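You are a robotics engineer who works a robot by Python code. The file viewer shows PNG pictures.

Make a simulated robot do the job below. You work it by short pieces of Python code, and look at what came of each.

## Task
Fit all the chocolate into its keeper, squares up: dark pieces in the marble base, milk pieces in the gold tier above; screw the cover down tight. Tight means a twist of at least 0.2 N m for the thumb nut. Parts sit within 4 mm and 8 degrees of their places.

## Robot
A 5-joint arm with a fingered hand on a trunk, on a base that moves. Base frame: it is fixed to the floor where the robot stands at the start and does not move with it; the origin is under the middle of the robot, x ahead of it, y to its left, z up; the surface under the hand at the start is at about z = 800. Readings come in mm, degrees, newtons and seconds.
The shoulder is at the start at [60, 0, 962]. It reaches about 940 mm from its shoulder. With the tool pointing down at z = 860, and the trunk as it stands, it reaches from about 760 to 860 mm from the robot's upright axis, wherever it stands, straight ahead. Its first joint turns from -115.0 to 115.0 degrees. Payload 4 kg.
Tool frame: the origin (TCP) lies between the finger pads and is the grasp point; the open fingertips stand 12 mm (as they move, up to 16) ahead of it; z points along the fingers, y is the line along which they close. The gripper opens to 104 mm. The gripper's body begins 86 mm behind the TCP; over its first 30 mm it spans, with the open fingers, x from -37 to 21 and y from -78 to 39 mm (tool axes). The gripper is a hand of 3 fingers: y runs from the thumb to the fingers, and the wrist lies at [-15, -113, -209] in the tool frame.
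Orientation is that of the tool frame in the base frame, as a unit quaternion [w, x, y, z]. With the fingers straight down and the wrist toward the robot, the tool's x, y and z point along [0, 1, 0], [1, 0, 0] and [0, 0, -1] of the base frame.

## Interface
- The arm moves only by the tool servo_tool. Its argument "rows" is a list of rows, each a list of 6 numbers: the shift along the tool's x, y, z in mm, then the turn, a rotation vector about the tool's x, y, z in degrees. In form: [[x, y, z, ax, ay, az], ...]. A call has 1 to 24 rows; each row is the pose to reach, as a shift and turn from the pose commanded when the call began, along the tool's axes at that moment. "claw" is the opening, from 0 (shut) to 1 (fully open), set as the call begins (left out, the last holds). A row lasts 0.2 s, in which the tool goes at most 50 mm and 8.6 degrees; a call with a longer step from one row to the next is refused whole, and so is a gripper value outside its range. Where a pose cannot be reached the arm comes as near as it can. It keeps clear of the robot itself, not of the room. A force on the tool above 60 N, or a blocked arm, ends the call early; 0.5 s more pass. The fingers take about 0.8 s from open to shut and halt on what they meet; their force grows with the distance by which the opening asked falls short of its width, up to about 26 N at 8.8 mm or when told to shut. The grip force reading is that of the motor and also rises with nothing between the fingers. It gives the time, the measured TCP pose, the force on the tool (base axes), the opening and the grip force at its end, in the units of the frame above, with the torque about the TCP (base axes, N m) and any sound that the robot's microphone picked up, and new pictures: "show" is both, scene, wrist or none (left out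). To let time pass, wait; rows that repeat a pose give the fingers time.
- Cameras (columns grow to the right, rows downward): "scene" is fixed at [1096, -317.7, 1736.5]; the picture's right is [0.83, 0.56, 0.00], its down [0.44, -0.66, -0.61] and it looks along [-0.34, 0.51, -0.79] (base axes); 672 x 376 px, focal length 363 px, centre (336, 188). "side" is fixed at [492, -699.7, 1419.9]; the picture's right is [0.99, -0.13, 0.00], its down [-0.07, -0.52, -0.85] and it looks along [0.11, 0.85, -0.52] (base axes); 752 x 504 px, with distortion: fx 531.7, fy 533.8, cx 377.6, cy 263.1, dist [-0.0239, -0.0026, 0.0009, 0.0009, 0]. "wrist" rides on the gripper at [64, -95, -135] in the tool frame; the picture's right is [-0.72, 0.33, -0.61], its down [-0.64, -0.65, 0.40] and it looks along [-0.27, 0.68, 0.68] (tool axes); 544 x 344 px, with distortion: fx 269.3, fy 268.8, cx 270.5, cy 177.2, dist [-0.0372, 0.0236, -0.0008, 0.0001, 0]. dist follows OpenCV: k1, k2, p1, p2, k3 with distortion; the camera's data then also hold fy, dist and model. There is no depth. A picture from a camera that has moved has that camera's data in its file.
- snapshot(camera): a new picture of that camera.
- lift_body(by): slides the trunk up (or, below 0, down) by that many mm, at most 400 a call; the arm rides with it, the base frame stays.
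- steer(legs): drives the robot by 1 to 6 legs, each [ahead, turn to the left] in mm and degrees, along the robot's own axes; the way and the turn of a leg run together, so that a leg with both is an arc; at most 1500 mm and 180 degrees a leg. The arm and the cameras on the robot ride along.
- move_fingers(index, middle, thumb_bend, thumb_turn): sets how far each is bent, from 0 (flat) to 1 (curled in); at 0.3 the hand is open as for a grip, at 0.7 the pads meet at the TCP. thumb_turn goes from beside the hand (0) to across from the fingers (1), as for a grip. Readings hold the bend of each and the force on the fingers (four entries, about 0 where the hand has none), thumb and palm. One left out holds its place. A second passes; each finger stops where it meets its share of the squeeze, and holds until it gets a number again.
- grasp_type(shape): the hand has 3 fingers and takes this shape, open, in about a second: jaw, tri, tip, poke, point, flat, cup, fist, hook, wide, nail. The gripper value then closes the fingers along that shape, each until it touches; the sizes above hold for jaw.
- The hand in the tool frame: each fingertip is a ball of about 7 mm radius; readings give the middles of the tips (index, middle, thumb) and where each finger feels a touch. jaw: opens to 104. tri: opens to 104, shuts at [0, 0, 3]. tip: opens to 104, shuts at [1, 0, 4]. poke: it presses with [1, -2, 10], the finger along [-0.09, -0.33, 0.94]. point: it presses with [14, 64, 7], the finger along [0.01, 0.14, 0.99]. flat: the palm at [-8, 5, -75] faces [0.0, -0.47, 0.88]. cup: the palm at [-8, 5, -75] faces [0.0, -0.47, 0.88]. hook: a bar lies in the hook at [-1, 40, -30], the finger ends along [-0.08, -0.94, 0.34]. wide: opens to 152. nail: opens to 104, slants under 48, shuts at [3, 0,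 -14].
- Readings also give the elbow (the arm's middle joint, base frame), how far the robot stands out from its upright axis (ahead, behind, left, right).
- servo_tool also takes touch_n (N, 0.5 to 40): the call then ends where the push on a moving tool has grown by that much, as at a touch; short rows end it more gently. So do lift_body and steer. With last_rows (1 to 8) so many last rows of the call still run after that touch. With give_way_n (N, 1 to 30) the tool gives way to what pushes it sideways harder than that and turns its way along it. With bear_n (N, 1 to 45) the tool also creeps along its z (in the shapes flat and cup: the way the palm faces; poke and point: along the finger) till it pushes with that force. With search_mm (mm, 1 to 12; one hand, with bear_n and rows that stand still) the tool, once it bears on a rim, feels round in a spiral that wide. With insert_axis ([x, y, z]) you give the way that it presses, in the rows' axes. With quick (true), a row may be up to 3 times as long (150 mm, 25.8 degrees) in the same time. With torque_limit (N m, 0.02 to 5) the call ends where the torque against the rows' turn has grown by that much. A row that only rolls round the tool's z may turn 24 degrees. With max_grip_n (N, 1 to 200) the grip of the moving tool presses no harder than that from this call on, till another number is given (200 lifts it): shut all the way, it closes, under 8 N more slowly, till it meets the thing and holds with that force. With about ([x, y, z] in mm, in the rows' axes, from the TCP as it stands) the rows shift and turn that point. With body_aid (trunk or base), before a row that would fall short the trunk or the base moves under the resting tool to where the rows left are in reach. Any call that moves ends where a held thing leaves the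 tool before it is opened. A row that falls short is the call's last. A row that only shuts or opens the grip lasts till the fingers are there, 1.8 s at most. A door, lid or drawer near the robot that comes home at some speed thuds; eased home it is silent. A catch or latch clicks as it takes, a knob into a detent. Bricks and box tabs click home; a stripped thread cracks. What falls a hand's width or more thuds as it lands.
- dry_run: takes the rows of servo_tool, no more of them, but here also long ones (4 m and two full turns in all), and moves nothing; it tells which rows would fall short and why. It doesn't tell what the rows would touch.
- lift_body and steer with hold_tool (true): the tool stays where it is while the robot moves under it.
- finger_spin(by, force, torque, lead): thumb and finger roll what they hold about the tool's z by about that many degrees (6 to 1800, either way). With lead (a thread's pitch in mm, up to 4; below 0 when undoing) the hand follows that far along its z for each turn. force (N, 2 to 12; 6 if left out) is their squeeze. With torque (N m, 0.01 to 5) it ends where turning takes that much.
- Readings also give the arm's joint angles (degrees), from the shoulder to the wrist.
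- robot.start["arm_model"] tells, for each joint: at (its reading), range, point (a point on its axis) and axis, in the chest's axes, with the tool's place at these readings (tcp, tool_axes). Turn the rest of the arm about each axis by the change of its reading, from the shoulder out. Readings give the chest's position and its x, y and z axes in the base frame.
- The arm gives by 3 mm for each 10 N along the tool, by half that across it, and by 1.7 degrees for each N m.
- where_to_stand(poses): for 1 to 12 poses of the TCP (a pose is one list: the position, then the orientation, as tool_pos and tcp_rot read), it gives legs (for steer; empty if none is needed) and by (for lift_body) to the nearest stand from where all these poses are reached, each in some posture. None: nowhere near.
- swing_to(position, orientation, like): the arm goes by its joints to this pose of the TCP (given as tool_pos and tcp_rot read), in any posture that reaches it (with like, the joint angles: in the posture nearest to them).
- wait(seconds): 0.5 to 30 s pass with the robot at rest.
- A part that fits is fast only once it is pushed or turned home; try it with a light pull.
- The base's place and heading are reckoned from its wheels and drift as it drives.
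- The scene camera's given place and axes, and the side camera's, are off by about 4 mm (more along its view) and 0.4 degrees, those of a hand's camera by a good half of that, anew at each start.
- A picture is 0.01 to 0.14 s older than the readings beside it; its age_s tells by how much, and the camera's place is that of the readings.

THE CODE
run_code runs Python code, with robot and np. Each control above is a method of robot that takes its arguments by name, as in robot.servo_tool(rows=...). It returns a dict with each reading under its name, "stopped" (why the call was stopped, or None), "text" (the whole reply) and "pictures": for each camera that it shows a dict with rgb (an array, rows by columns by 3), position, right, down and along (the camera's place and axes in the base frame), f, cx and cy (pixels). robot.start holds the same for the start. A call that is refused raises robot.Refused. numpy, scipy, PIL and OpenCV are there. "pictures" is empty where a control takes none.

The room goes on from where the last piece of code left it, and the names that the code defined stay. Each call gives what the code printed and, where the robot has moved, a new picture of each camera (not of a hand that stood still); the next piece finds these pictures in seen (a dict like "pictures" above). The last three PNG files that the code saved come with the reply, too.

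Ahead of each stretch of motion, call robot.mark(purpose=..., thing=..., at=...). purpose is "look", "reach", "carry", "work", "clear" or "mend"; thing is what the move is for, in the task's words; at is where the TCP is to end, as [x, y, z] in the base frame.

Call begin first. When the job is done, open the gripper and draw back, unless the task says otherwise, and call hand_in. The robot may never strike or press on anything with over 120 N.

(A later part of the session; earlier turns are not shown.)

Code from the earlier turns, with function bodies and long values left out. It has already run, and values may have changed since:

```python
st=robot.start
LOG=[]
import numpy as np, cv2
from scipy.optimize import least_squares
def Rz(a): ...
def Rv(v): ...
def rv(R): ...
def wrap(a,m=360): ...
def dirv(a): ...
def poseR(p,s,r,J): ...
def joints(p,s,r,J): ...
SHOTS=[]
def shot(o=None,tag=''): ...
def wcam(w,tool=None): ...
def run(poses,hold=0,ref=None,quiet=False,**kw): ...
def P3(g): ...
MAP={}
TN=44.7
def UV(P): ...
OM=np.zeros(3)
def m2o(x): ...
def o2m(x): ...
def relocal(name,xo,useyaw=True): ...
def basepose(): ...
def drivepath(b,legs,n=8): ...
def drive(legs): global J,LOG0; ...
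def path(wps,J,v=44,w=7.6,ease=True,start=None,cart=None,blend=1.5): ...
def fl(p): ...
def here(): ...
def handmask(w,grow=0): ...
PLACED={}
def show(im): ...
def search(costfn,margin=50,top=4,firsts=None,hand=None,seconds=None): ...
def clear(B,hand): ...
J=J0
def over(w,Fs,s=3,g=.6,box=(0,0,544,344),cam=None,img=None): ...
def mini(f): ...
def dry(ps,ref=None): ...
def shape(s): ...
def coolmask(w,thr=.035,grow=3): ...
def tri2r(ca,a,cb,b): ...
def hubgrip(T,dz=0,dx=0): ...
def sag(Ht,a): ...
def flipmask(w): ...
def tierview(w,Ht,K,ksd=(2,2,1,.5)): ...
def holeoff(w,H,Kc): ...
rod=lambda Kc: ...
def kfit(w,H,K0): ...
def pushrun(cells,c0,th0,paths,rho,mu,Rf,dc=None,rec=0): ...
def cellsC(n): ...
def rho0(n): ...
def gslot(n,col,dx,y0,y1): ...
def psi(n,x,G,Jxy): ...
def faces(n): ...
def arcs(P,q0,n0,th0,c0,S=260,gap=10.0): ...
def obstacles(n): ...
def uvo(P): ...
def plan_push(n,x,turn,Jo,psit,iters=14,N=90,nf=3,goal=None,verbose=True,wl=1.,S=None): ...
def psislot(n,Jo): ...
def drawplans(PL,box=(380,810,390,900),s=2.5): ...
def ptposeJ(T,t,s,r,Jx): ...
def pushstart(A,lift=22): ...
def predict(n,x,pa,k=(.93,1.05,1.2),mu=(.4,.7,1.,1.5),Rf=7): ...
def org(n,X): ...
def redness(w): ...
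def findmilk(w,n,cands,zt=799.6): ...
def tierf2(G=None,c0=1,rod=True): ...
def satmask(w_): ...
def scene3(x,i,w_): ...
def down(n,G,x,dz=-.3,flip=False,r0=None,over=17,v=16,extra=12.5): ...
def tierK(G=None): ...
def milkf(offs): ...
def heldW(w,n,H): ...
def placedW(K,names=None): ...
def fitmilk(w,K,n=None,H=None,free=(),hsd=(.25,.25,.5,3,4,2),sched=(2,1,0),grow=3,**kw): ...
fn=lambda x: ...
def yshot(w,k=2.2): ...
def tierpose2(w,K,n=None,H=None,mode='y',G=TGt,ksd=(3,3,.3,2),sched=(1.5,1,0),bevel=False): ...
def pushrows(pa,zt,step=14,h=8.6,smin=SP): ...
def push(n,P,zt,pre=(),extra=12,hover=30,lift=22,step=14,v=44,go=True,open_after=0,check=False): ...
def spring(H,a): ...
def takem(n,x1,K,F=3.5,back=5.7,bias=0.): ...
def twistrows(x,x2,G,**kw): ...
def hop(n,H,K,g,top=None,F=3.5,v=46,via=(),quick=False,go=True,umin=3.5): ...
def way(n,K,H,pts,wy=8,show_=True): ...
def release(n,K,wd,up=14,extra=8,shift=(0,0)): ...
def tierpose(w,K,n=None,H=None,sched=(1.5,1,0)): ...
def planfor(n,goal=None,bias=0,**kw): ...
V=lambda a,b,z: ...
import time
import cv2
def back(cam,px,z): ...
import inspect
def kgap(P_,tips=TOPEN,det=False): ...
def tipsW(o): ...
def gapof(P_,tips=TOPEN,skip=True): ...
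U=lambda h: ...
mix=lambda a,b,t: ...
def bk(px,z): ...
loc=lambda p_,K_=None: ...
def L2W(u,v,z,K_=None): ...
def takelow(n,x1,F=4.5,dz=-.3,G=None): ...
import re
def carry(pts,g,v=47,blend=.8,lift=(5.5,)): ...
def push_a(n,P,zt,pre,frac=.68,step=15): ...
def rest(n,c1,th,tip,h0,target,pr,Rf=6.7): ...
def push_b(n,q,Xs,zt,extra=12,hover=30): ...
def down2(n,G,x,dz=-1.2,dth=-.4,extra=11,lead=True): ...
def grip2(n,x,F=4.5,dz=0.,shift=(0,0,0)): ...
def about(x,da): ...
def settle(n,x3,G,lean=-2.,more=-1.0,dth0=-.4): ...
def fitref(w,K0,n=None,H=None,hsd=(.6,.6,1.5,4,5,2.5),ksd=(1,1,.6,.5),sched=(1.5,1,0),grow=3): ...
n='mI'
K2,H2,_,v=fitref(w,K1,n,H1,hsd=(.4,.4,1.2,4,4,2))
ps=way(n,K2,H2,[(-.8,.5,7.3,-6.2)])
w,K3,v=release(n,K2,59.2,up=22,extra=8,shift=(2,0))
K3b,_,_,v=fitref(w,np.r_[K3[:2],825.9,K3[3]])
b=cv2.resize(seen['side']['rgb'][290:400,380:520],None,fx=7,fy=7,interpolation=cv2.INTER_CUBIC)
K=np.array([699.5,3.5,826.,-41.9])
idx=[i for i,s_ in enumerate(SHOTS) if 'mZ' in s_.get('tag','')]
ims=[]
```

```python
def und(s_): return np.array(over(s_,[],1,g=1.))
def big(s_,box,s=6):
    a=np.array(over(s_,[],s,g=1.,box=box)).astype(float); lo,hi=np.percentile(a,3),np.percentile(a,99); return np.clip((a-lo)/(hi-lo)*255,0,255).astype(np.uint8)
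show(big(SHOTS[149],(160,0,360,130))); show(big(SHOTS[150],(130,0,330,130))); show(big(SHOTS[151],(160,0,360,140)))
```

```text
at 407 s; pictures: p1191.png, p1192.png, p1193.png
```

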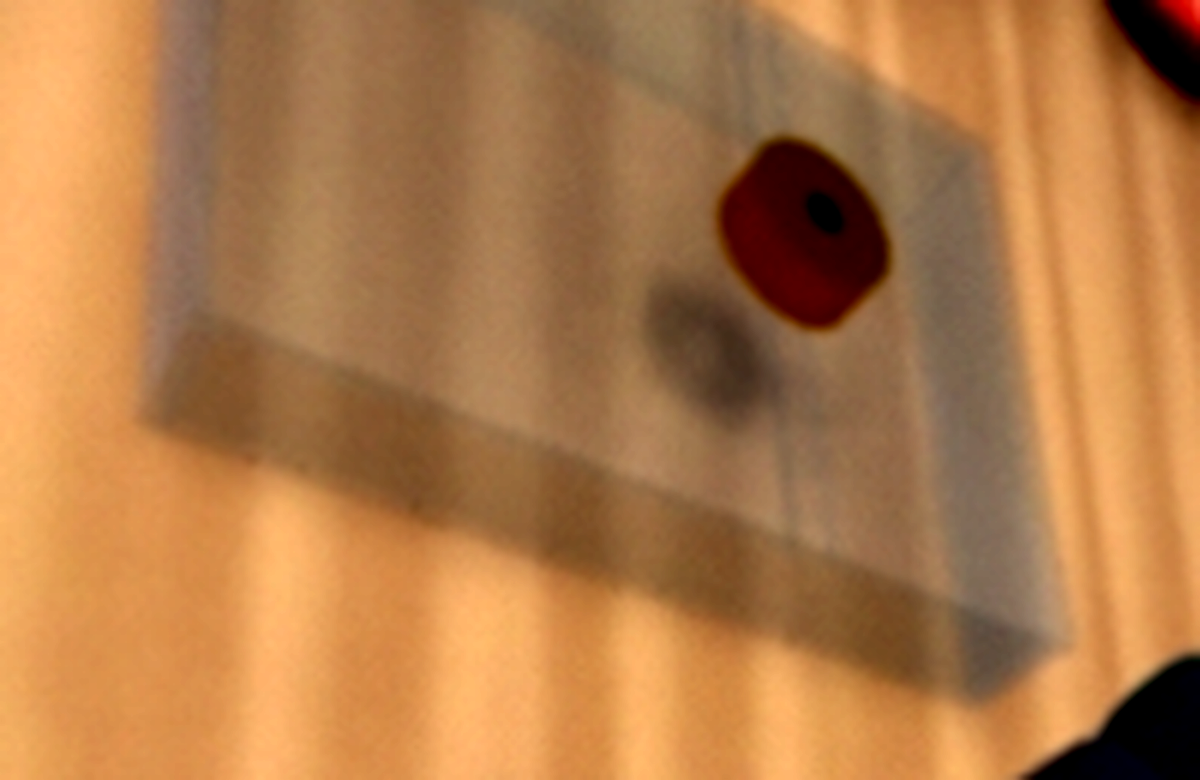

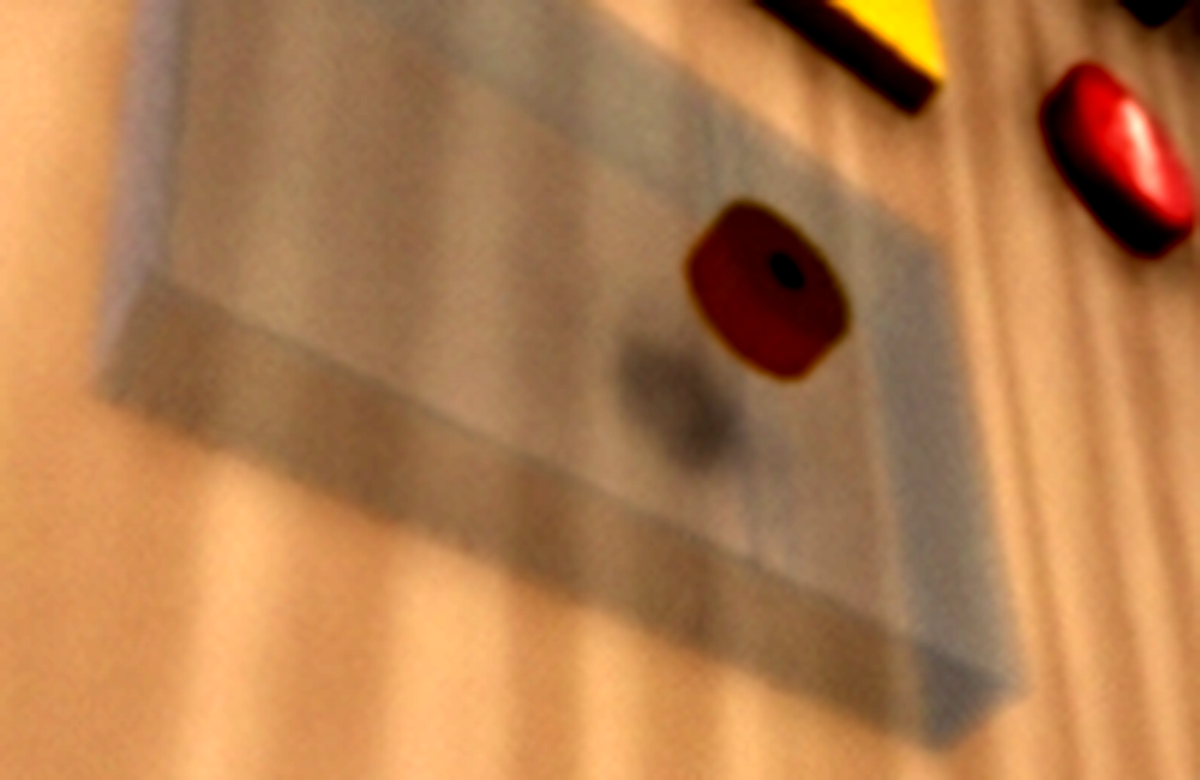

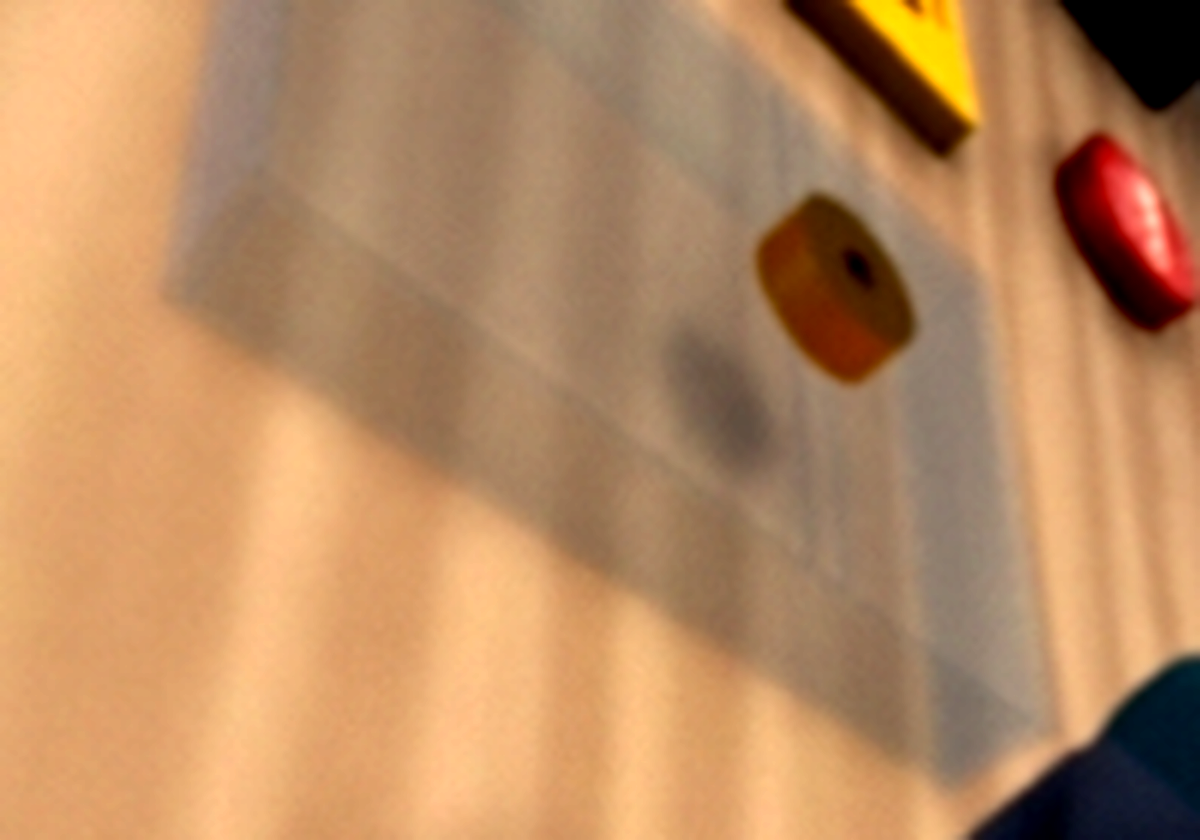

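```python
PT={149:(160,[(137,420),(197,310),(975,705),(1075,645),(985,145),(824,212)]),150:(130,[(95,385),(150,268),(940,752),(1028,692),(942,245),(786,270)]),151:(160,[(163,295),(255,170),(953,790),(1058,735),(982,275),(857,267)])}
def covpts(q,zt=800.2):
    cx,cy,yaw,a,b,h,bx,by,bh=q; L=np.array([[-a,-b,0],[-a,-b,h],[a,-b,0],[a,-b,h],[a,b,h],[bx,by,bh]]); return L@Rz(yaw).T+[cx,cy,zt]
xm=m2o(MAP['cover']); print(xm)
def f(q): return np.concatenate([(wcam(SHOTS[i]).uv(covpts(q))[:,:2]-(np.array(pt)/6+[x0_-.5,-.5])).ravel() for i,(x0_,pt) in PT.items()])
R_=least_squares(f,np.r_[xm,76,56,25,20,0,35]); print(R_.x.round(1),np.abs(R_.fun).max().round(2),np.sqrt(np.diag(np.linalg.inv(R_.jac.T@R_.jac))).round(1)*.7)
q=R_.x; QC=q.copy()
# boss: silhouette of a cylinder
def bossmask(s_):
    a=und(s_).astype(float); return (a[...,0]-a[...,2])/(a.sum(-1)+1)
def cylpts(c,r,z0,z1,k=48):
    t=np.linspace(0,2*np.pi,k,endpoint=False); return np.vstack([np.c_[c[0]+r*np.cos(t),c[1]+r*np.sin(t),np.full(k,z)] for z in (z0,z1)])
CN={}
for i in (149,150,151,152):
    m=bossmask(SHOTS[i]); c=wcam(SHOTS[i]).uv(covpts(q)[5:6])[0,:2]; x_,y_=int(c[0]),int(c[1]); sub=cv2.resize(m[max(y_-25,0):y_+30,x_-30:x_+25].astype(np.float32),None,fx=4,fy=4,interpolation=cv2.INTER_CUBIC)
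    th=(np.percentile(sub,20)+np.percentile(sub,90))/2; cs=cv2.findContours((sub>th*.8).astype(np.uint8),cv2.RETR_EXTERNAL,cv2.CHAIN_APPROX_NONE)[0]; cc=max(cs,key=cv2.contourArea)[:,0]
    CN[i]=(cc+.5)/4-.5+[x_-30,max(y_-25,0)]
D_=np.array([dirv(a)[:2] for a in range(0,360,15)])
def f2(z): return np.concatenate([(wcam(SHOTS[i]).uv(cylpts(z[:2],z[2],z[3],z[4]))[:,:2]@D_.T).max(0)-(CN[i]@D_.T).max(0) for i in CN])
c0=covpts(q)[5]; R2=least_squares(f2,[c0[0],c0[1],15,c0[2]-10,c0[2]]); print(R2.x.round(1),c0.round(1),np.abs(R2.fun).max().round(2),np.sqrt(np.diag(np.linalg.inv(R2.jac.T@R2.jac))).round(1)*.4)
```

```text
[162.12951822 552.47311893  45.47      ]
[167.4 548.4  47.9  77.6  57.9  22.3  21.5   2.   31.8] 1.78 [0.35 0.56 0.21 0.28 0.49 0.35 2.59 4.13 2.38]
[181.  564.8  13.8 822.1 832.2] [180.3 565.7 832. ] 1.22 [0.2  0.68 0.08 0.36 0.32]
at 407 s; pictures: none, as the robot has not moved
```

```python
for o_ in LOG:
    if 244<o_['time_s']<261 or o_['shape'] in ('jaw','tri'):
        m=re.search(r'touch: (\[.*\])',o_['text']); print('%.1f'%o_['time_s'],o_['shape'],o_['width'],o_['tool_pos'][2],o_['fingertips'],o_['finger forces'],m.group(1) if m else '')
print(robot.start.get('fingertips'),robot.start.get('width'))
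print(mini(drive)); print(mini(clear)); print(mini(relocal)); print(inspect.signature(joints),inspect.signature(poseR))
```

```text
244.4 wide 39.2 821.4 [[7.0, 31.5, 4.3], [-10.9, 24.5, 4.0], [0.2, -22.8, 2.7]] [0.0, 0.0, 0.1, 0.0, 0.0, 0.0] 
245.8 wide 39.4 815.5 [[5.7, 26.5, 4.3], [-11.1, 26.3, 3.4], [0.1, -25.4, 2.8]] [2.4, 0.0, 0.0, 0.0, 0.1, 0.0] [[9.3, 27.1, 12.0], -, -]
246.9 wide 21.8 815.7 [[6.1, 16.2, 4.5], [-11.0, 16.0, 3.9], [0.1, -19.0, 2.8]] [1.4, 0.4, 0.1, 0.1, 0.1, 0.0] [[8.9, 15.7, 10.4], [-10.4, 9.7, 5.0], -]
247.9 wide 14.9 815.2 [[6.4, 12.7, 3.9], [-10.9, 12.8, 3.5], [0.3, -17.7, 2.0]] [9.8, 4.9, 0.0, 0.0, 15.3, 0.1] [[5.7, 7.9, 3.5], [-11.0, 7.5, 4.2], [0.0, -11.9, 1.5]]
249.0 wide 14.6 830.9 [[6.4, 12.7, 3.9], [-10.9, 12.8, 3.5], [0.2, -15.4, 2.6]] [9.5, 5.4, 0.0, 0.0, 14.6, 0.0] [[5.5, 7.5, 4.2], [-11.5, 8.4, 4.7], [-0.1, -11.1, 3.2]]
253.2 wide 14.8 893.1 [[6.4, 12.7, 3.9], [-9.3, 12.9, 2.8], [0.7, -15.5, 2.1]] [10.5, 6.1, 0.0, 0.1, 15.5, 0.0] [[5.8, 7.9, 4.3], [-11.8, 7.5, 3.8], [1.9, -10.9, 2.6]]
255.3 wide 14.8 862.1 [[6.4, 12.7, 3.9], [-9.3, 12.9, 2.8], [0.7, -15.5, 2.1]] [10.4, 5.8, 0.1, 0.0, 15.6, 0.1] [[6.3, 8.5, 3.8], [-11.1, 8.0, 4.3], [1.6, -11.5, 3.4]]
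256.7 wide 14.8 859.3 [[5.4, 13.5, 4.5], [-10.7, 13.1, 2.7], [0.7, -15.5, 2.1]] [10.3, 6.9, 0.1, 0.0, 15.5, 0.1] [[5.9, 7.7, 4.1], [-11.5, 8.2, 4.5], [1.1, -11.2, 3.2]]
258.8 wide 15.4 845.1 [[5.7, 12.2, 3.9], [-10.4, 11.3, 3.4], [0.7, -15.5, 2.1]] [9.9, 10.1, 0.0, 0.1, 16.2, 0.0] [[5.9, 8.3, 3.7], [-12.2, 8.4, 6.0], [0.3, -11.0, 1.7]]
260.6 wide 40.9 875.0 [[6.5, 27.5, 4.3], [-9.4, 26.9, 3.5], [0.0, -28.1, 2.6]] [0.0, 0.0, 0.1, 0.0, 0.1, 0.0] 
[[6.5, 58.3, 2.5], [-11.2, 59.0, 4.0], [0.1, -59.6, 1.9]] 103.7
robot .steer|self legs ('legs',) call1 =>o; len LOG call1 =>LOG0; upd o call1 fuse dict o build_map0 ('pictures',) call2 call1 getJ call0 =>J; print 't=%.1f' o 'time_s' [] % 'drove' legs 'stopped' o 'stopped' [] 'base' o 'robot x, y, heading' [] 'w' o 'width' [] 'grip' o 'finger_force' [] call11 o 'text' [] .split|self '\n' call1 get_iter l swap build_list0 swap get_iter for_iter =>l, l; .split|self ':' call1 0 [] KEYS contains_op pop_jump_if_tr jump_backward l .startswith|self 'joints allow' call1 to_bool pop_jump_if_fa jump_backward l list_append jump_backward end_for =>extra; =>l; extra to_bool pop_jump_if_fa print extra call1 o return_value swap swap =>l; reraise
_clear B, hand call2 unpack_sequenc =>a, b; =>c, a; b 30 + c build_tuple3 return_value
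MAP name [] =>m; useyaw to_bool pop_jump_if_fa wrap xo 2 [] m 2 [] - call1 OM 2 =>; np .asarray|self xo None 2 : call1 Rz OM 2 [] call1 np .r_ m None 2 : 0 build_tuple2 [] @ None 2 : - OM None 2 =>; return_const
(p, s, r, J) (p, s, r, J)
at 407 s; pictures: none, as the robot has not moved
```

```python
CB=np.array([181.,564.8]); CYAW=47.9; CH=22.3; BR=13.8; BH=32.2
CG=dict(a=77.6,b=57.9,h=22.3)
def boss_pose(B,zt,Jo,r=0.,dz=0.,yc=0.,xc=-2.):
    """tool over the boss: point (xc,yc) of the tool on the boss's axis, nails at the cover's top"""
    p=np.r_[B,zt+CH+11.8+dz]; s=142.5
    for k in range(6):
        R,_=poseR(p,s,r,Jo); s+=np.degrees(np.arcsin(R[2,1])); R,_=poseR(p,s,r,Jo)
        p=np.r_[B,zt+CH+dz]-R@[xc,yc,11.8]; p[:2]+=(B-(p+R@[xc,yc,4])[:2])
    return p,s,r
def coverH(g,B,yaw,zt,Jo):
    R,_=poseR(*g,Jo); return (R.T@(np.r_[B,zt]-g[0]),R.T@Rz(yaw))    # cover frame: origin under the boss at the rim, x toward the near end
def coverover(Hc,K,z,Jo=None,r0=-165,off=(0,0,0),wy=8,tilt=(0,0),zc=CH):
    Jo=J if Jo is None else Jo; C=np.r_[(K[:3]+Rz(K[3])@[-20+off[0],off[1],0])[:2],z+zc]; Q=Rz(K[3]); Rd=Q@Rv([tilt[0],tilt[1],0])@Rz(180+off[2])
    def f(q):
        R,_=poseR(q[:3],q[3],q[4],Jo); e=rv(R@Hc[1]@Rd.T); return np.r_[(q[:3]+R@(Hc[0]+Hc[1]@[0,0,zc])-C)*10,e[:2],e[2]*wy]
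    q=least_squares(f,np.r_[C[:2],C[2]+12,217,r0]); return (q.x[:3],q.x[3],q.x[4]),(Q.T@(q.fun[3:]/[1,1,wy])).round(1)
def uv2o(uv):
    f=lambda q:uvo(q)-uv; return least_squares(f,J[:2]).x
print(uvo(J[:2]),uvo(CB),uvo(L2W(-20,0,0)[:2]),uvo(m2o(MAP['nut'])[:2]))
for ju in (200,240,280,320):
  for jv in (120,150,180,210):
    Jo=np.r_[uv2o(np.array([ju,jv])),J[2]]; g=boss_pose(CB,800.2,Jo,r=2); Hc=coverH(g,CB,CYAW,800.2,Jo); g2,e=coverover(Hc,K,850,Jo)
    print(ju,jv,'r2 %.1f s %.0f'%(g2[2],g2[1]),e,'r boss %.0f rod %.0f nut %.0f'%(np.linalg.norm(CB-Jo[:2]),np.linalg.norm(g2[0][:2]-Jo[:2]),np.linalg.norm(m2o(MAP['nut'])[:2]-Jo[:2])))
```

```text
[490.19001183 141.41213951] [-268.47774904  543.08752332] [474.29034907 496.56554545] [653.43140605 799.63454002]
200 120 r2 -165.7 s 216 [-3.9 -6.2  0.1] r boss 631 rod 465 nut 817
200 150 r2 -171.5 s 217 [-2.3 -3.2  0.1] r boss 612 rod 442 nut 792
200 180 r2 -178.0 s 217 [-0. -0.  0.] r boss 593 rod 419 nut 768
200 210 r2 -185.2 s 217 [ 3.1  3.  -0.1] r boss 575 rod 397 nut 744
240 120 r2 -163.1 s 216 [-4.1 -7.9  0.1] r boss 661 rod 443 nut 796
240 150 r2 -168.6 s 216 [-2.9 -4.9  0.1] r boss 643 rod 418 nut 770
240 180 r2 -174.8 s 217 [-1.1 -1.6  0. ] r boss 625 rod 394 nut 745
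240 210 r2 -181.8 s 217 [ 1.5  1.8 -0. ] r boss 608 rod 370 nut 720
280 120 r2 -159.7 s 215 [ -4.  -10.2   0.1] r boss 693 rod 423 nut 775
280 150 r2 -164.7 s 216 [-3.3 -7.2  0.1] r boss 675 rod 397 nut 749
280 180 r2 -170.5 s 217 [-2.2 -4.   0.1] r boss 658 rod 371 nut 723
280 210 r2 -177.1 s 217 [-0.3 -0.4  0. ] r boss 642 rod 346 nut 698
320 120 r2 -155.6 s 214 [ -3.5 -12.9   0.2] r boss 725 rod 406 nut 757
320 150 r2 -160.0 s 215 [ -3.3 -10.2   0.1] r boss 708 rod 379 nut 730
320 180 r2 -165.1 s 216 [-2.8 -7.2  0.1] r boss 691 rod 352 nut 704
320 210 r2 -171.0 s 217 [-1.8 -3.8  0.1] r boss 676 rod 325 nut 677
at 407 s; pictures: none, as the robot has not moved
```

```python
def costfn(Ju,h):
    v_=182+(Ju[:,0]-280)*.62; e=np.abs(Ju[:,1]-v_)
    return np.where((Ju[:,0]>283)&(Ju[:,0]<312)&(e<3.5)&(h>-50)&(h<75),e*8,np.inf)
t0=time.time(); legs=search(costfn,margin=50,top=8); print(time.time()-t0,basepose(),UV(basepose()[None,:2]))
```

```text
cost 506 [[-60.0, 40.0], [170.0, 44.0]] J [310. 201.] heading A 56 margins [156. 169. 351.]
cost 508 [[0.0, 60.0], [130.0, 32.0]] J [312. 201.] heading A 64 margins [126. 153. 364.]
cost 509 [[-60.0, 50.0], [170.0, 32.0]] J [306. 198.] heading A 54 margins [167. 169. 373.]
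cost 513 [[0.0, 70.0], [130.0, 18.0]] J [308. 200.] heading A 60 margins [142. 159. 371.]
cost 514 [[-60.0, 40.0], [170.0, 46.0]] J [307. 198.] heading A 58 margins [152. 169. 347.]
cost 516 [[-60.0, 50.0], [170.0, 30.0]] J [309. 202.] heading A 52 margins [171. 169. 370.]
cost 516 [[-60.0, 30.0], [170.0, 58.0]] J [312. 200.] heading A 60 margins [141. 166. 336.]
cost 523 [[-60.0, 60.0], [170.0, 18.0]] J [306. 198.] heading A 50 margins [183. 168. 403.]
0.37256574630737305 [ 387.9873558  -265.22417383   16.93555556] [[461.42945405  89.22392944]]
at 407 s; pictures: none, as the robot has not moved
```

```python
def Jafter(legs):
    b=drivepath(basepose(),legs)[-1]; return UV((b[:2]+60*dirv(b[2])[:2])[None])[0],wrap(b[2]-TN)
q=least_squares(lambda q:np.r_[Jafter([[0,q[0]],[q[1],q[2]]])[0]-[300,194.5],(q[0]+q[2]-84)*.5],[70,130,15]).x.round(0); legs=[[0.,q[0]],[q[1],q[2]]]; print(legs,Jafter(legs))
p,s,r=here(); b=basepose(); hand=(Rz(-b[2])@np.r_[o2m(np.r_[p[:2],0])[:2]-b[:2],0])[:2]; print(clear(drivepath(b,legs)[1:],hand))
ps=[P3((p+[0,0,h],s+(142.5-s)*t,r*(1-t))) for h,t in ((18,.25),(40,.7),(50,1.))]; print(dry(ps)[:22])
robot.mark(purpose='reach',thing='cover',at=fl(np.r_[CB,834]))
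o=run(ps,claw=.55)
o=drive(legs); print(J,uvo(J[:2]))
o=shape('jaw')
```

```text
[[0.0, np.float64(86.0)], [np.float64(133.0), np.float64(-2.0)]] (array([299.71531409, 194.5448673 ]), np.float64(56.23555555555555))
(np.float64(162.431634962398), np.float64(161.25944741924616), np.float64(390.6515710466047))
every row is in reach

t=408.0 at [760.4 -19.8 924.5] rd-cmd [array([ 0.3, -0.7, -2.8]), array([ 1.1, -0.3, -1.8])] [-0.03 -0.04 -0.  ] F [0.1, 0.2, 0.2] w 59.0 grip 4.4
t=413.2 drove [[0.0, np.float64(86.0)], [np.float64(133.0), np.float64(-2.0)]] stopped None base [356.2, -139.0, 104.0] w 57.5 grip 0.1
[ 342.58468626  -79.48225642 1306.9       ] [294.26806302 190.2045572 ]
t=414.1 jaw None 93.9 [[5.6, 54.1, 3.1], [-11.5, 51.3, 4.2], [-0.3, -58.6, 2.4]] [0.33, 0.36, 0.31, 0.97] [135.6 244.9 922.9]
at 414 s; pictures: scene, wrist, side
```

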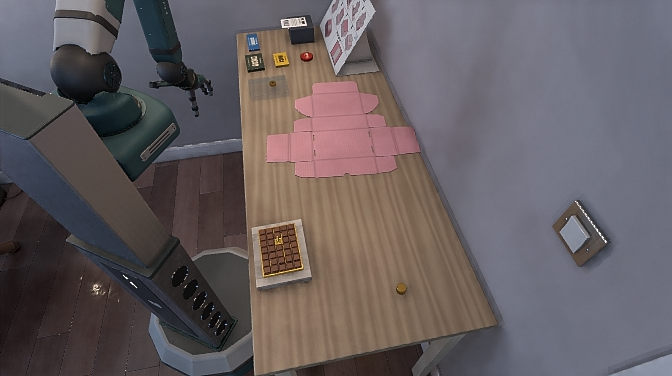

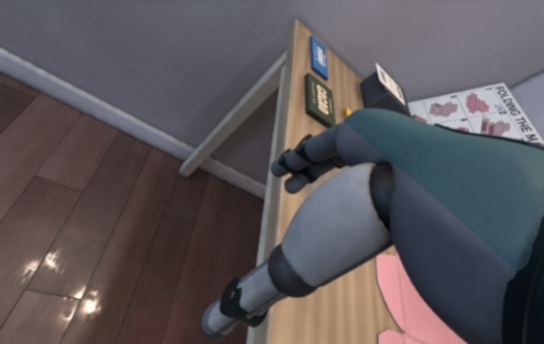

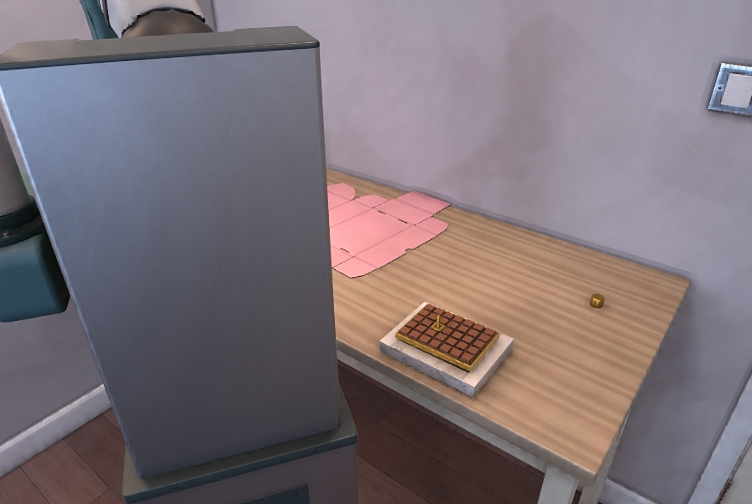

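```python
g=boss_pose(CB,800.2,J,r=6,dz=30); p,s,r=here(); print(g,p,s,r)
ps=path([(g[0]+(p-g[0])*[.25,.25,0]+[0,0,22],g[1],g[2]),g],J,v=44,blend=.6); print(len(ps),[fl(q[0]) for q in ps],dry(ps)[:22])
robot.mark(purpose='reach',thing='cover',at=fl(g[0]-[0,0,30]))
o=run(ps,claw=46/104); w=shot(o,'over cover'); print(st['fingertips'])
show(np.array(over(w,[],3,g=.9,box=(60,40,400,344))))
```

```text
(array([179.27283842, 564.56258486, 864.40274938]), np.float64(142.8285898320339), 6) [135.6 244.9 922.9] 142.54110486075996 -0.22261144536255936
9 [[138.5, 266.1, 919.7], [144.3, 308.4, 913.2], [150.1, 350.7, 906.8], [155.8, 393.0, 900.4], [161.6, 435.3, 893.9], [167.4, 477.6, 887.1], [173.1, 519.1, 876.9], [177.3, 550.1, 868.4], [179.3, 564.6, 864.4]] every row is in reach

t=416.6 at [180.2 565.6 864.9] rd-cmd [array([ 0.2, -0.1, -0.1]), array([2.1, 2.5, 1.2])] [-0.02 -0.09 -0.01] F [-1.3, -0.4, -0.6] w 46.2 grip 0.0
[[6.1, 30.6, 4.1], [-11.1, 29.2, 4.2], [0.3, -30.7, 2.4]]
at 417 s; pictures: scene, wrist, side, p1194.png
```

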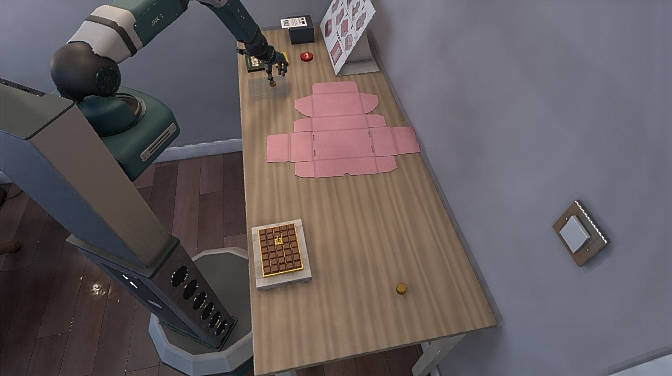

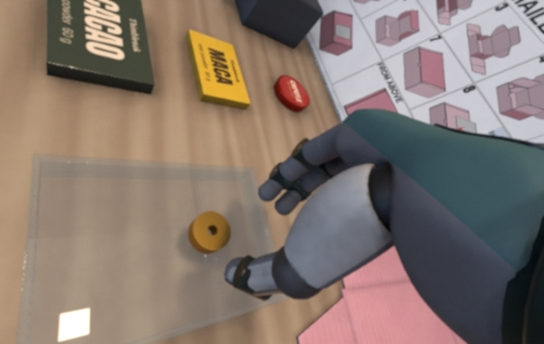

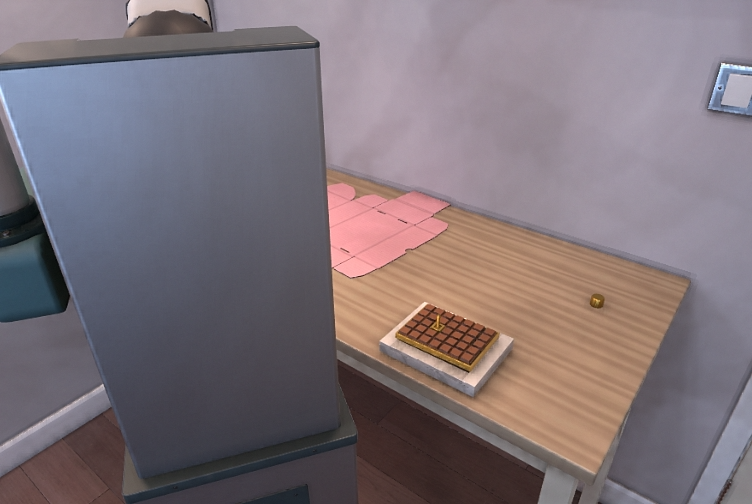

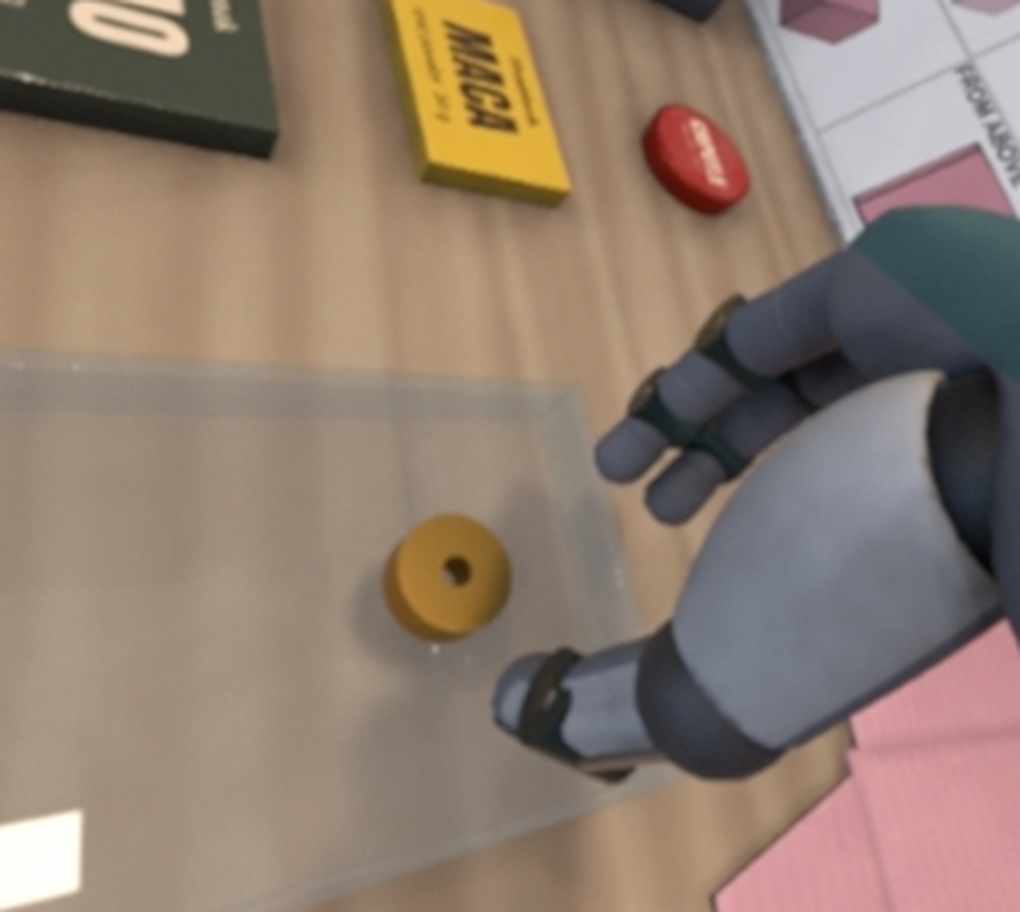

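```python
def warm(s_,sg=.7):
    a=cv2.GaussianBlur(und(s_).astype(np.float32),(0,0),sg); return (a[...,0]-a[...,2])/(a.sum(-1)+1)
def covlines(a=None,b=None,h=None,t=3.):
    a=a or CG['a']; b=b or CG['b']; h=h or CG['h']; c=np.array([[-a,-b],[a,-b],[a,b],[-a,b]])-[20,0]; L=[]
    for z in (0,h):
        L+=[(np.r_[c[i],z],np.r_[c[(i+1)%4],z]) for i in range(4)]
    L+=[(np.r_[q,0],np.r_[q,h]) for q in c]
    for r_,z in ((BR,h),(BR,BH),(3.3,BH)):
        P_=cylpts((0,0),r_,z,z,24)[:24]; L+=[(P_[i],P_[(i+1)%24]) for i in range(24)]
    return L
def drawcov(s_,T,R,s=3,box=(0,60,330,344),g=.9,img=None,cam=None,more=()):
    im=np.ascontiguousarray(np.array(over(s_,list(more),s,g=g,box=box)) if img is None else img); cam=cam or wcam(s_)
    for A_,B_ in covlines():
        q=(cam.uv(np.array([A_,B_])@R.T+T)[:,:2]+.5-box[:2])*s*16; cv2.line(im,tuple(q[0].astype(int).tolist()),tuple(q[1].astype(int).tolist()),(0,255,0),1,cv2.LINE_AA,4)
    return im
def bosscontour(s_,c,half=34):
    m=warm(s_,.5); x_,y_=int(c[0]),int(c[1]); x0_,y0_=max(x_-half,0),max(y_-half,0); sub=cv2.resize(m[y0_:y_+half,x0_:x_+half],None,fx=4,fy=4,interpolation=cv2.INTER_CUBIC)
    th=(np.percentile(sub,25)+np.percentile(sub,93))/2; cs=cv2.findContours((sub>th).astype(np.uint8),cv2.RETR_EXTERNAL,cv2.CHAIN_APPROX_NONE)[0]; cc=max(cs,key=cv2.contourArea)[:,0]
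    return (cc+.5)/4-.5+[x0_,y0_]
cam=wcam(w); cn=bosscontour(w,(210,232))
def f3(z): return (cam.uv(cylpts(z[:2],z[2],800.2+CH,800.2+BH))[:,:2]@D_.T).max(0)-(cn@D_.T).max(0)
R3=least_squares(f3,[CB[0],CB[1],BR]); print(R3.x.round(2),np.abs(R3.fun).max().round(2),CB)
B1=R3.x[:2]
show(drawcov(w,np.r_[B1,800.2],Rz(CYAW)))
m=warm(w); show((np.clip((cv2.resize(m[60:,:330],None,fx=3,fy=3,interpolation=cv2.INTER_CUBIC)-.02)/.16,0,1)*255).astype(np.uint8))
```

```text
[160.34 558.28  13.51] 0.29 [181.  564.8]
at 417 s; pictures: p1195.png, p1196.png
```

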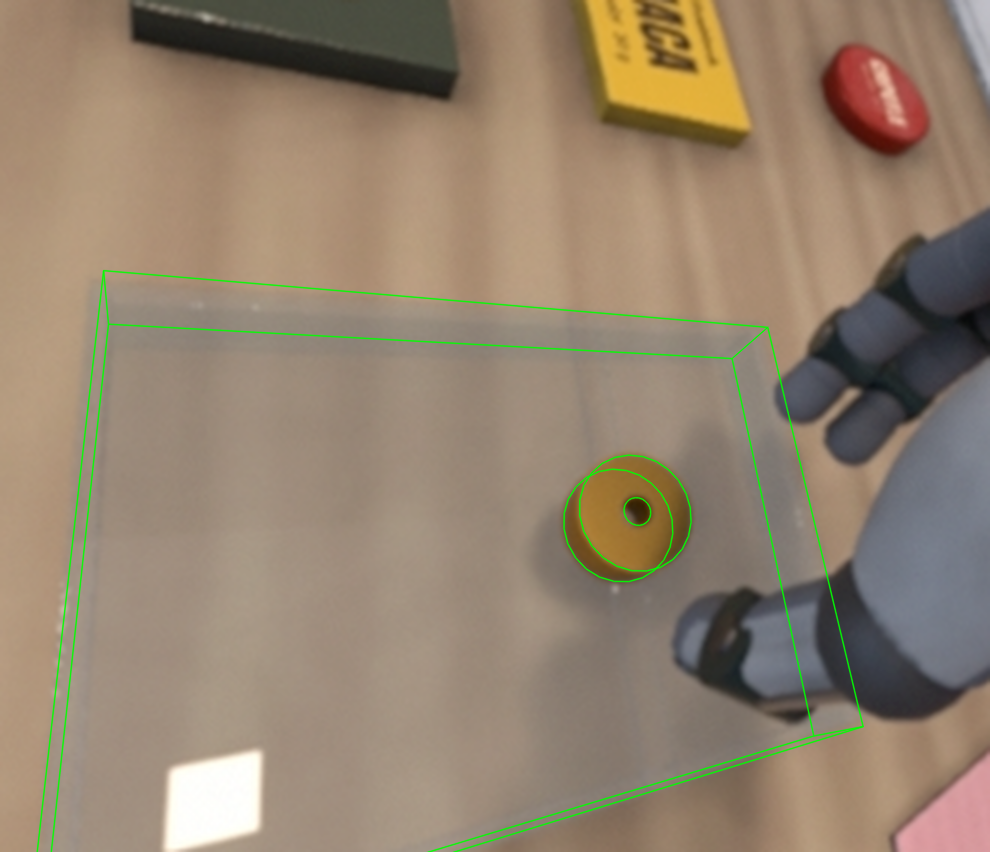

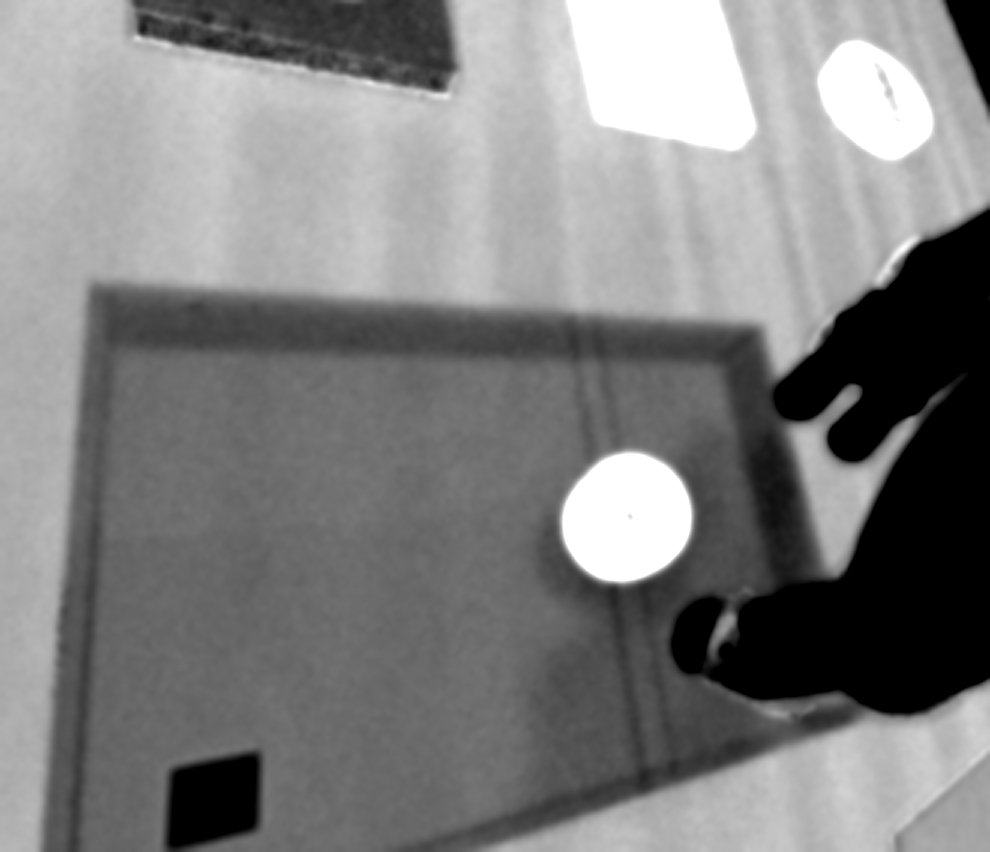

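```python
from scipy.ndimage import map_coordinates
def edgepts(m,ok,cam,A_,B_,inside,sign,rng_=7,step=4,gmin=.008):
    """along the projected edge A-B: where the channel m steps (sign +1: m is lower toward 'inside')"""
    n_=max(3,int(np.linalg.norm(B_-A_)/step)); ts=np.linspace(.04,.96,n_); U=cam.uv(A_+(B_-A_)*ts[:,None])[:,:2]; ui=cam.uv(inside[None])[0,:2]; out=[]
    d=U[-1]-U[0]; d/=np.linalg.norm(d); nn=np.array([-d[1],d[0]]); nn*=np.sign(nn@(U.mean(0)-ui)); ss=np.arange(-rng_,rng_+.01,.25)
    for t,u in zip(ts,U):
        Q=u+ss[:,None]*nn
        if Q[:,0].min()<3 or Q[:,1].min()<3 or Q[:,0].max()>m.shape[1]-4 or Q[:,1].max()>m.shape[0]-4: continue
        if ok is not None and not ok[Q[:,1].round().astype(int),Q[:,0].round().astype(int)].all(): continue
        pr=np.mean([map_coordinates(m,[Q[:,1]+k*d[1],Q[:,0]+k*d[0]],order=1) for k in (-1.5,0,1.5)],0); gr=sign*np.convolve(pr,[1,1,1,1,0,-1,-1,-1,-1],'same')/5; gr[:5]=gr[-5:]=0; k=gr.argmax()
        if gr[k]>gmin and 5<k<len(ss)-6: out.append((t,u+ss[k]*nn))
    return out
def linefit(cam,EP,segs):
    r=[]
    for (A_,B_),ep in zip(segs,EP):
        if not ep: continue
        a_,b_=cam.uv(np.array([A_+(B_-A_)*ep[0][0],A_+(B_-A_)*(ep[-1][0]+1e-3)]))[:,:2]; d=b_-a_; d/=np.linalg.norm(d); r+=[(u-a_)@[-d[1],d[0]] for t,u in ep]
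    return np.array(r)
def rectsegs(T,R,a,b,z):
    c=np.c_[np.array([[-a,-b],[a,-b],[a,b],[-a,b]])-[20,0],[z]*4]@R.T+T; return [(c[i],c[(i+1)%4]) for i in range(4)]
m=warm(w); ok=handmask(w,1)>0; z=np.r_[B1,49.8,77.6,57.9,75.,55.]
for it in range(3):
    T_=np.r_[z[:2],800.2]; S1=rectsegs(T_,Rz(z[2]),z[3],z[4],CH); S2=rectsegs(T_,Rz(z[2]),z[5],z[6],0)
    E1=[edgepts(m,ok,cam,A_,B_,T_,1,rng_=6 if it==0 else 3.5) for A_,B_ in S1]; E2=[edgepts(m,ok,cam,A_,B_,T_,-1,rng_=4 if it==0 else 3,gmin=.003) for A_,B_ in S2]
    def f4(z):
        T_=np.r_[z[:2],800.2]; return np.r_[linefit(cam,E1,rectsegs(T_,Rz(z[2]),z[3],z[4],CH)),linefit(cam,E2,rectsegs(T_,Rz(z[2]),z[5],z[6],0))*.7,f3(np.r_[z[:2],13.5])*1.5]
    R4=least_squares(f4,z,loss='soft_l1',f_scale=.4); z=R4.x; print(z.round(2),[len(e) for e in E1],[len(e) for e in E2],np.sqrt((R4.fun**2).mean()).round(2))
```

```text
[160.41 557.85  49.21  77.81  57.6   74.73  54.56] [13, 11, 38, 23] [16, 17, 37, 22] 0.41
[160.44 557.84  49.21  77.82  57.61  74.76  54.51] [17, 12, 38, 24] [18, 17, 37, 22] 0.41
[160.44 557.85  49.2   77.82  57.6   74.76  54.5 ] [17, 12, 38, 24] [18, 17, 37, 22] 0.41
at 417 s; pictures: none, as the robot has not moved
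```

```python
CG.update(a=77.6,b=57.5,ia=74.7,ib=54.5); BR=13.5
B1=z[:2].copy(); CY1=z[2]; dl=1.45
tr=lambda p_:B1+Rz(dl)[:2,:2]@(np.asarray(p_)[:2]-CB)
OM_old=OM.copy(); Kold=K.copy(); print(OM)
OM[:2]=tr(OM[:2]); OM[2]+=dl
K=np.r_[tr(K),K[2],K[3]+dl]; KM=m2o(MAP['K']); print(K,KM,uvo(J[:2]),uvo(B1))
for r1 in (2,4,6,8,10):
    g=boss_pose(B1,800.2,J,r=r1); Hc=coverH(g,B1,CY1,800.2,J); g2,e=coverover(Hc,K,850)
    print(r1,'r2 %.1f s %.0f'%(g2[2],g2[1]),e,'r boss %.0f rod %.0f nut %.0f'%(np.linalg.norm(B1-J[:2]),np.linalg.norm(g2[0][:2]-J[:2]),np.linalg.norm(m2o(MAP['nut'])[:2]-J[:2])),np.round(joints(*g2,J),0))
```

```text
[ -1.42027319 -12.90858021   1.47      ]
[692.97604358   9.84880984 826.         -40.45      ] [692.80564908  11.01954569 -41.18      ] [295.66129716 195.0716956 ] [-268.47774904  543.08752332]
2 r2 -171.8 s 217 [-1.7 -3.3  0.1] r boss 663 rod 350 nut 702 [  20.   64.   98.   54. -172.]
4 r2 -169.4 s 217 [-1.9 -3.6  0.1] r boss 663 rod 350 nut 702 [  20.   65.   98.   54. -169.]
6 r2 -166.9 s 217 [-2.  -3.8  0.1] r boss 663 rod 350 nut 702 [  21.   65.   98.   54. -167.]
8 r2 -164.5 s 217 [-2.1 -4.1  0.1] r boss 663 rod 350 nut 702 [  21.   65.   97.   55. -164.]
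10 r2 -162.0 s 217 [-2.2 -4.3  0.1] r boss 663 rod 350 nut 702 [  21.   65.   97.   55. -162.]
at 417 s; pictures: none, as the robot has not moved
```

```python
def bossfit(w,B,zt=800.2,r=13.5):
    cam=wcam(w); c=cam.uv(np.r_[B,zt+28][None])[0,:2]; cn=bosscontour(w,c,half=40); hm=handmask(w,1)>0
    vis=cv2.erode(hm.astype(np.uint8),np.ones((3,3),np.uint8))[cn[:,1].round().astype(int),cn[:,0].round().astype(int)]>0; P_=cn[vis]
    def f(z):
        U=cam.uv(cylpts(z[:2],r,zt+z[2]+CH,zt+z[2]+BH,96))[:,:2].astype(np.float32); hl=cv2.convexHull(U); return np.r_[[cv2.pointPolygonTest(hl,(float(a),float(b)),True) for a,b in P_[::3]],z[2]*.7]
    R_=least_squares(f,np.r_[B,0],loss='soft_l1',f_scale=.4,diff_step=None,x_scale=1,jac='3-point',method='trf') if False else least_squares(lambda d:f(np.r_[B,0]+d-1),np.ones(3),loss='soft_l1',f_scale=.4,diff_step=.05)
    z=np.r_[B,0]+R_.x-1; print('boss',z.round(2),'rms %.2f'%np.sqrt((R_.fun**2).mean()),len(P_)); return z
g=boss_pose(B1,800.2,J,r=6,dz=-.6,yc=.5); p,s,r=here(); U=lambda h:(g[0]+[0,0,h],g[1],g[2])
ps=path([U(19),U(4)],J,v=15,ease=False,blend=.4)+[P3(U(1.3)),P3(g)]; print([fl(q[0]) for q in ps])
o=run(ps,claw=38/104); w=shot(o,'around boss'); print(st['finger forces'],tipsW(st).round(1))
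zb=bossfit(w,B1); pm,Rm=w['tool']; print('boss in tool',(Rm.T@(np.r_[zb[:2],800.2+CH+8]-pm)).round(1),st['fingertips'])
show(drawcov(w,np.r_[zb[:2],800.2+zb[2]],Rz(CY1)))
```

```text
[[169.3, 561.2, 858.7], [159.6, 557.4, 851.0], [158.8, 557.1, 837.8], [158.8, 557.1, 835.1], [158.8, 557.1, 833.8]]
t=417.9 at [159.3 557.7 835.4] rd-cmd [array([0.9, 0.1, 3. ]), array([1. , 2.4, 3.1])] [ 0.1  -0.06  0.02] F [-0.6, 0.7, 4.2] w 37.1 grip 0.0
['touch: [-, [-14.9, 24.4, 11.4], -]']
[0.1, 3.8, 0.0, 0.0, 0.2, 0.1] [[149.6 581.5 832.8]
 [166.6 584.6 833.3]
 [164.  531.4 833.6]]
boss [160.24 554.92   2.6 ] rms 0.23 309
boss in tool [-0.8 -2.9  4.8] [[5.5, 25.7, 4.4], [-11.7, 25.8, 2.9], [0.0, -26.2, 3.1]]
at 418 s; pictures: scene, wrist, side, p1197.png
```

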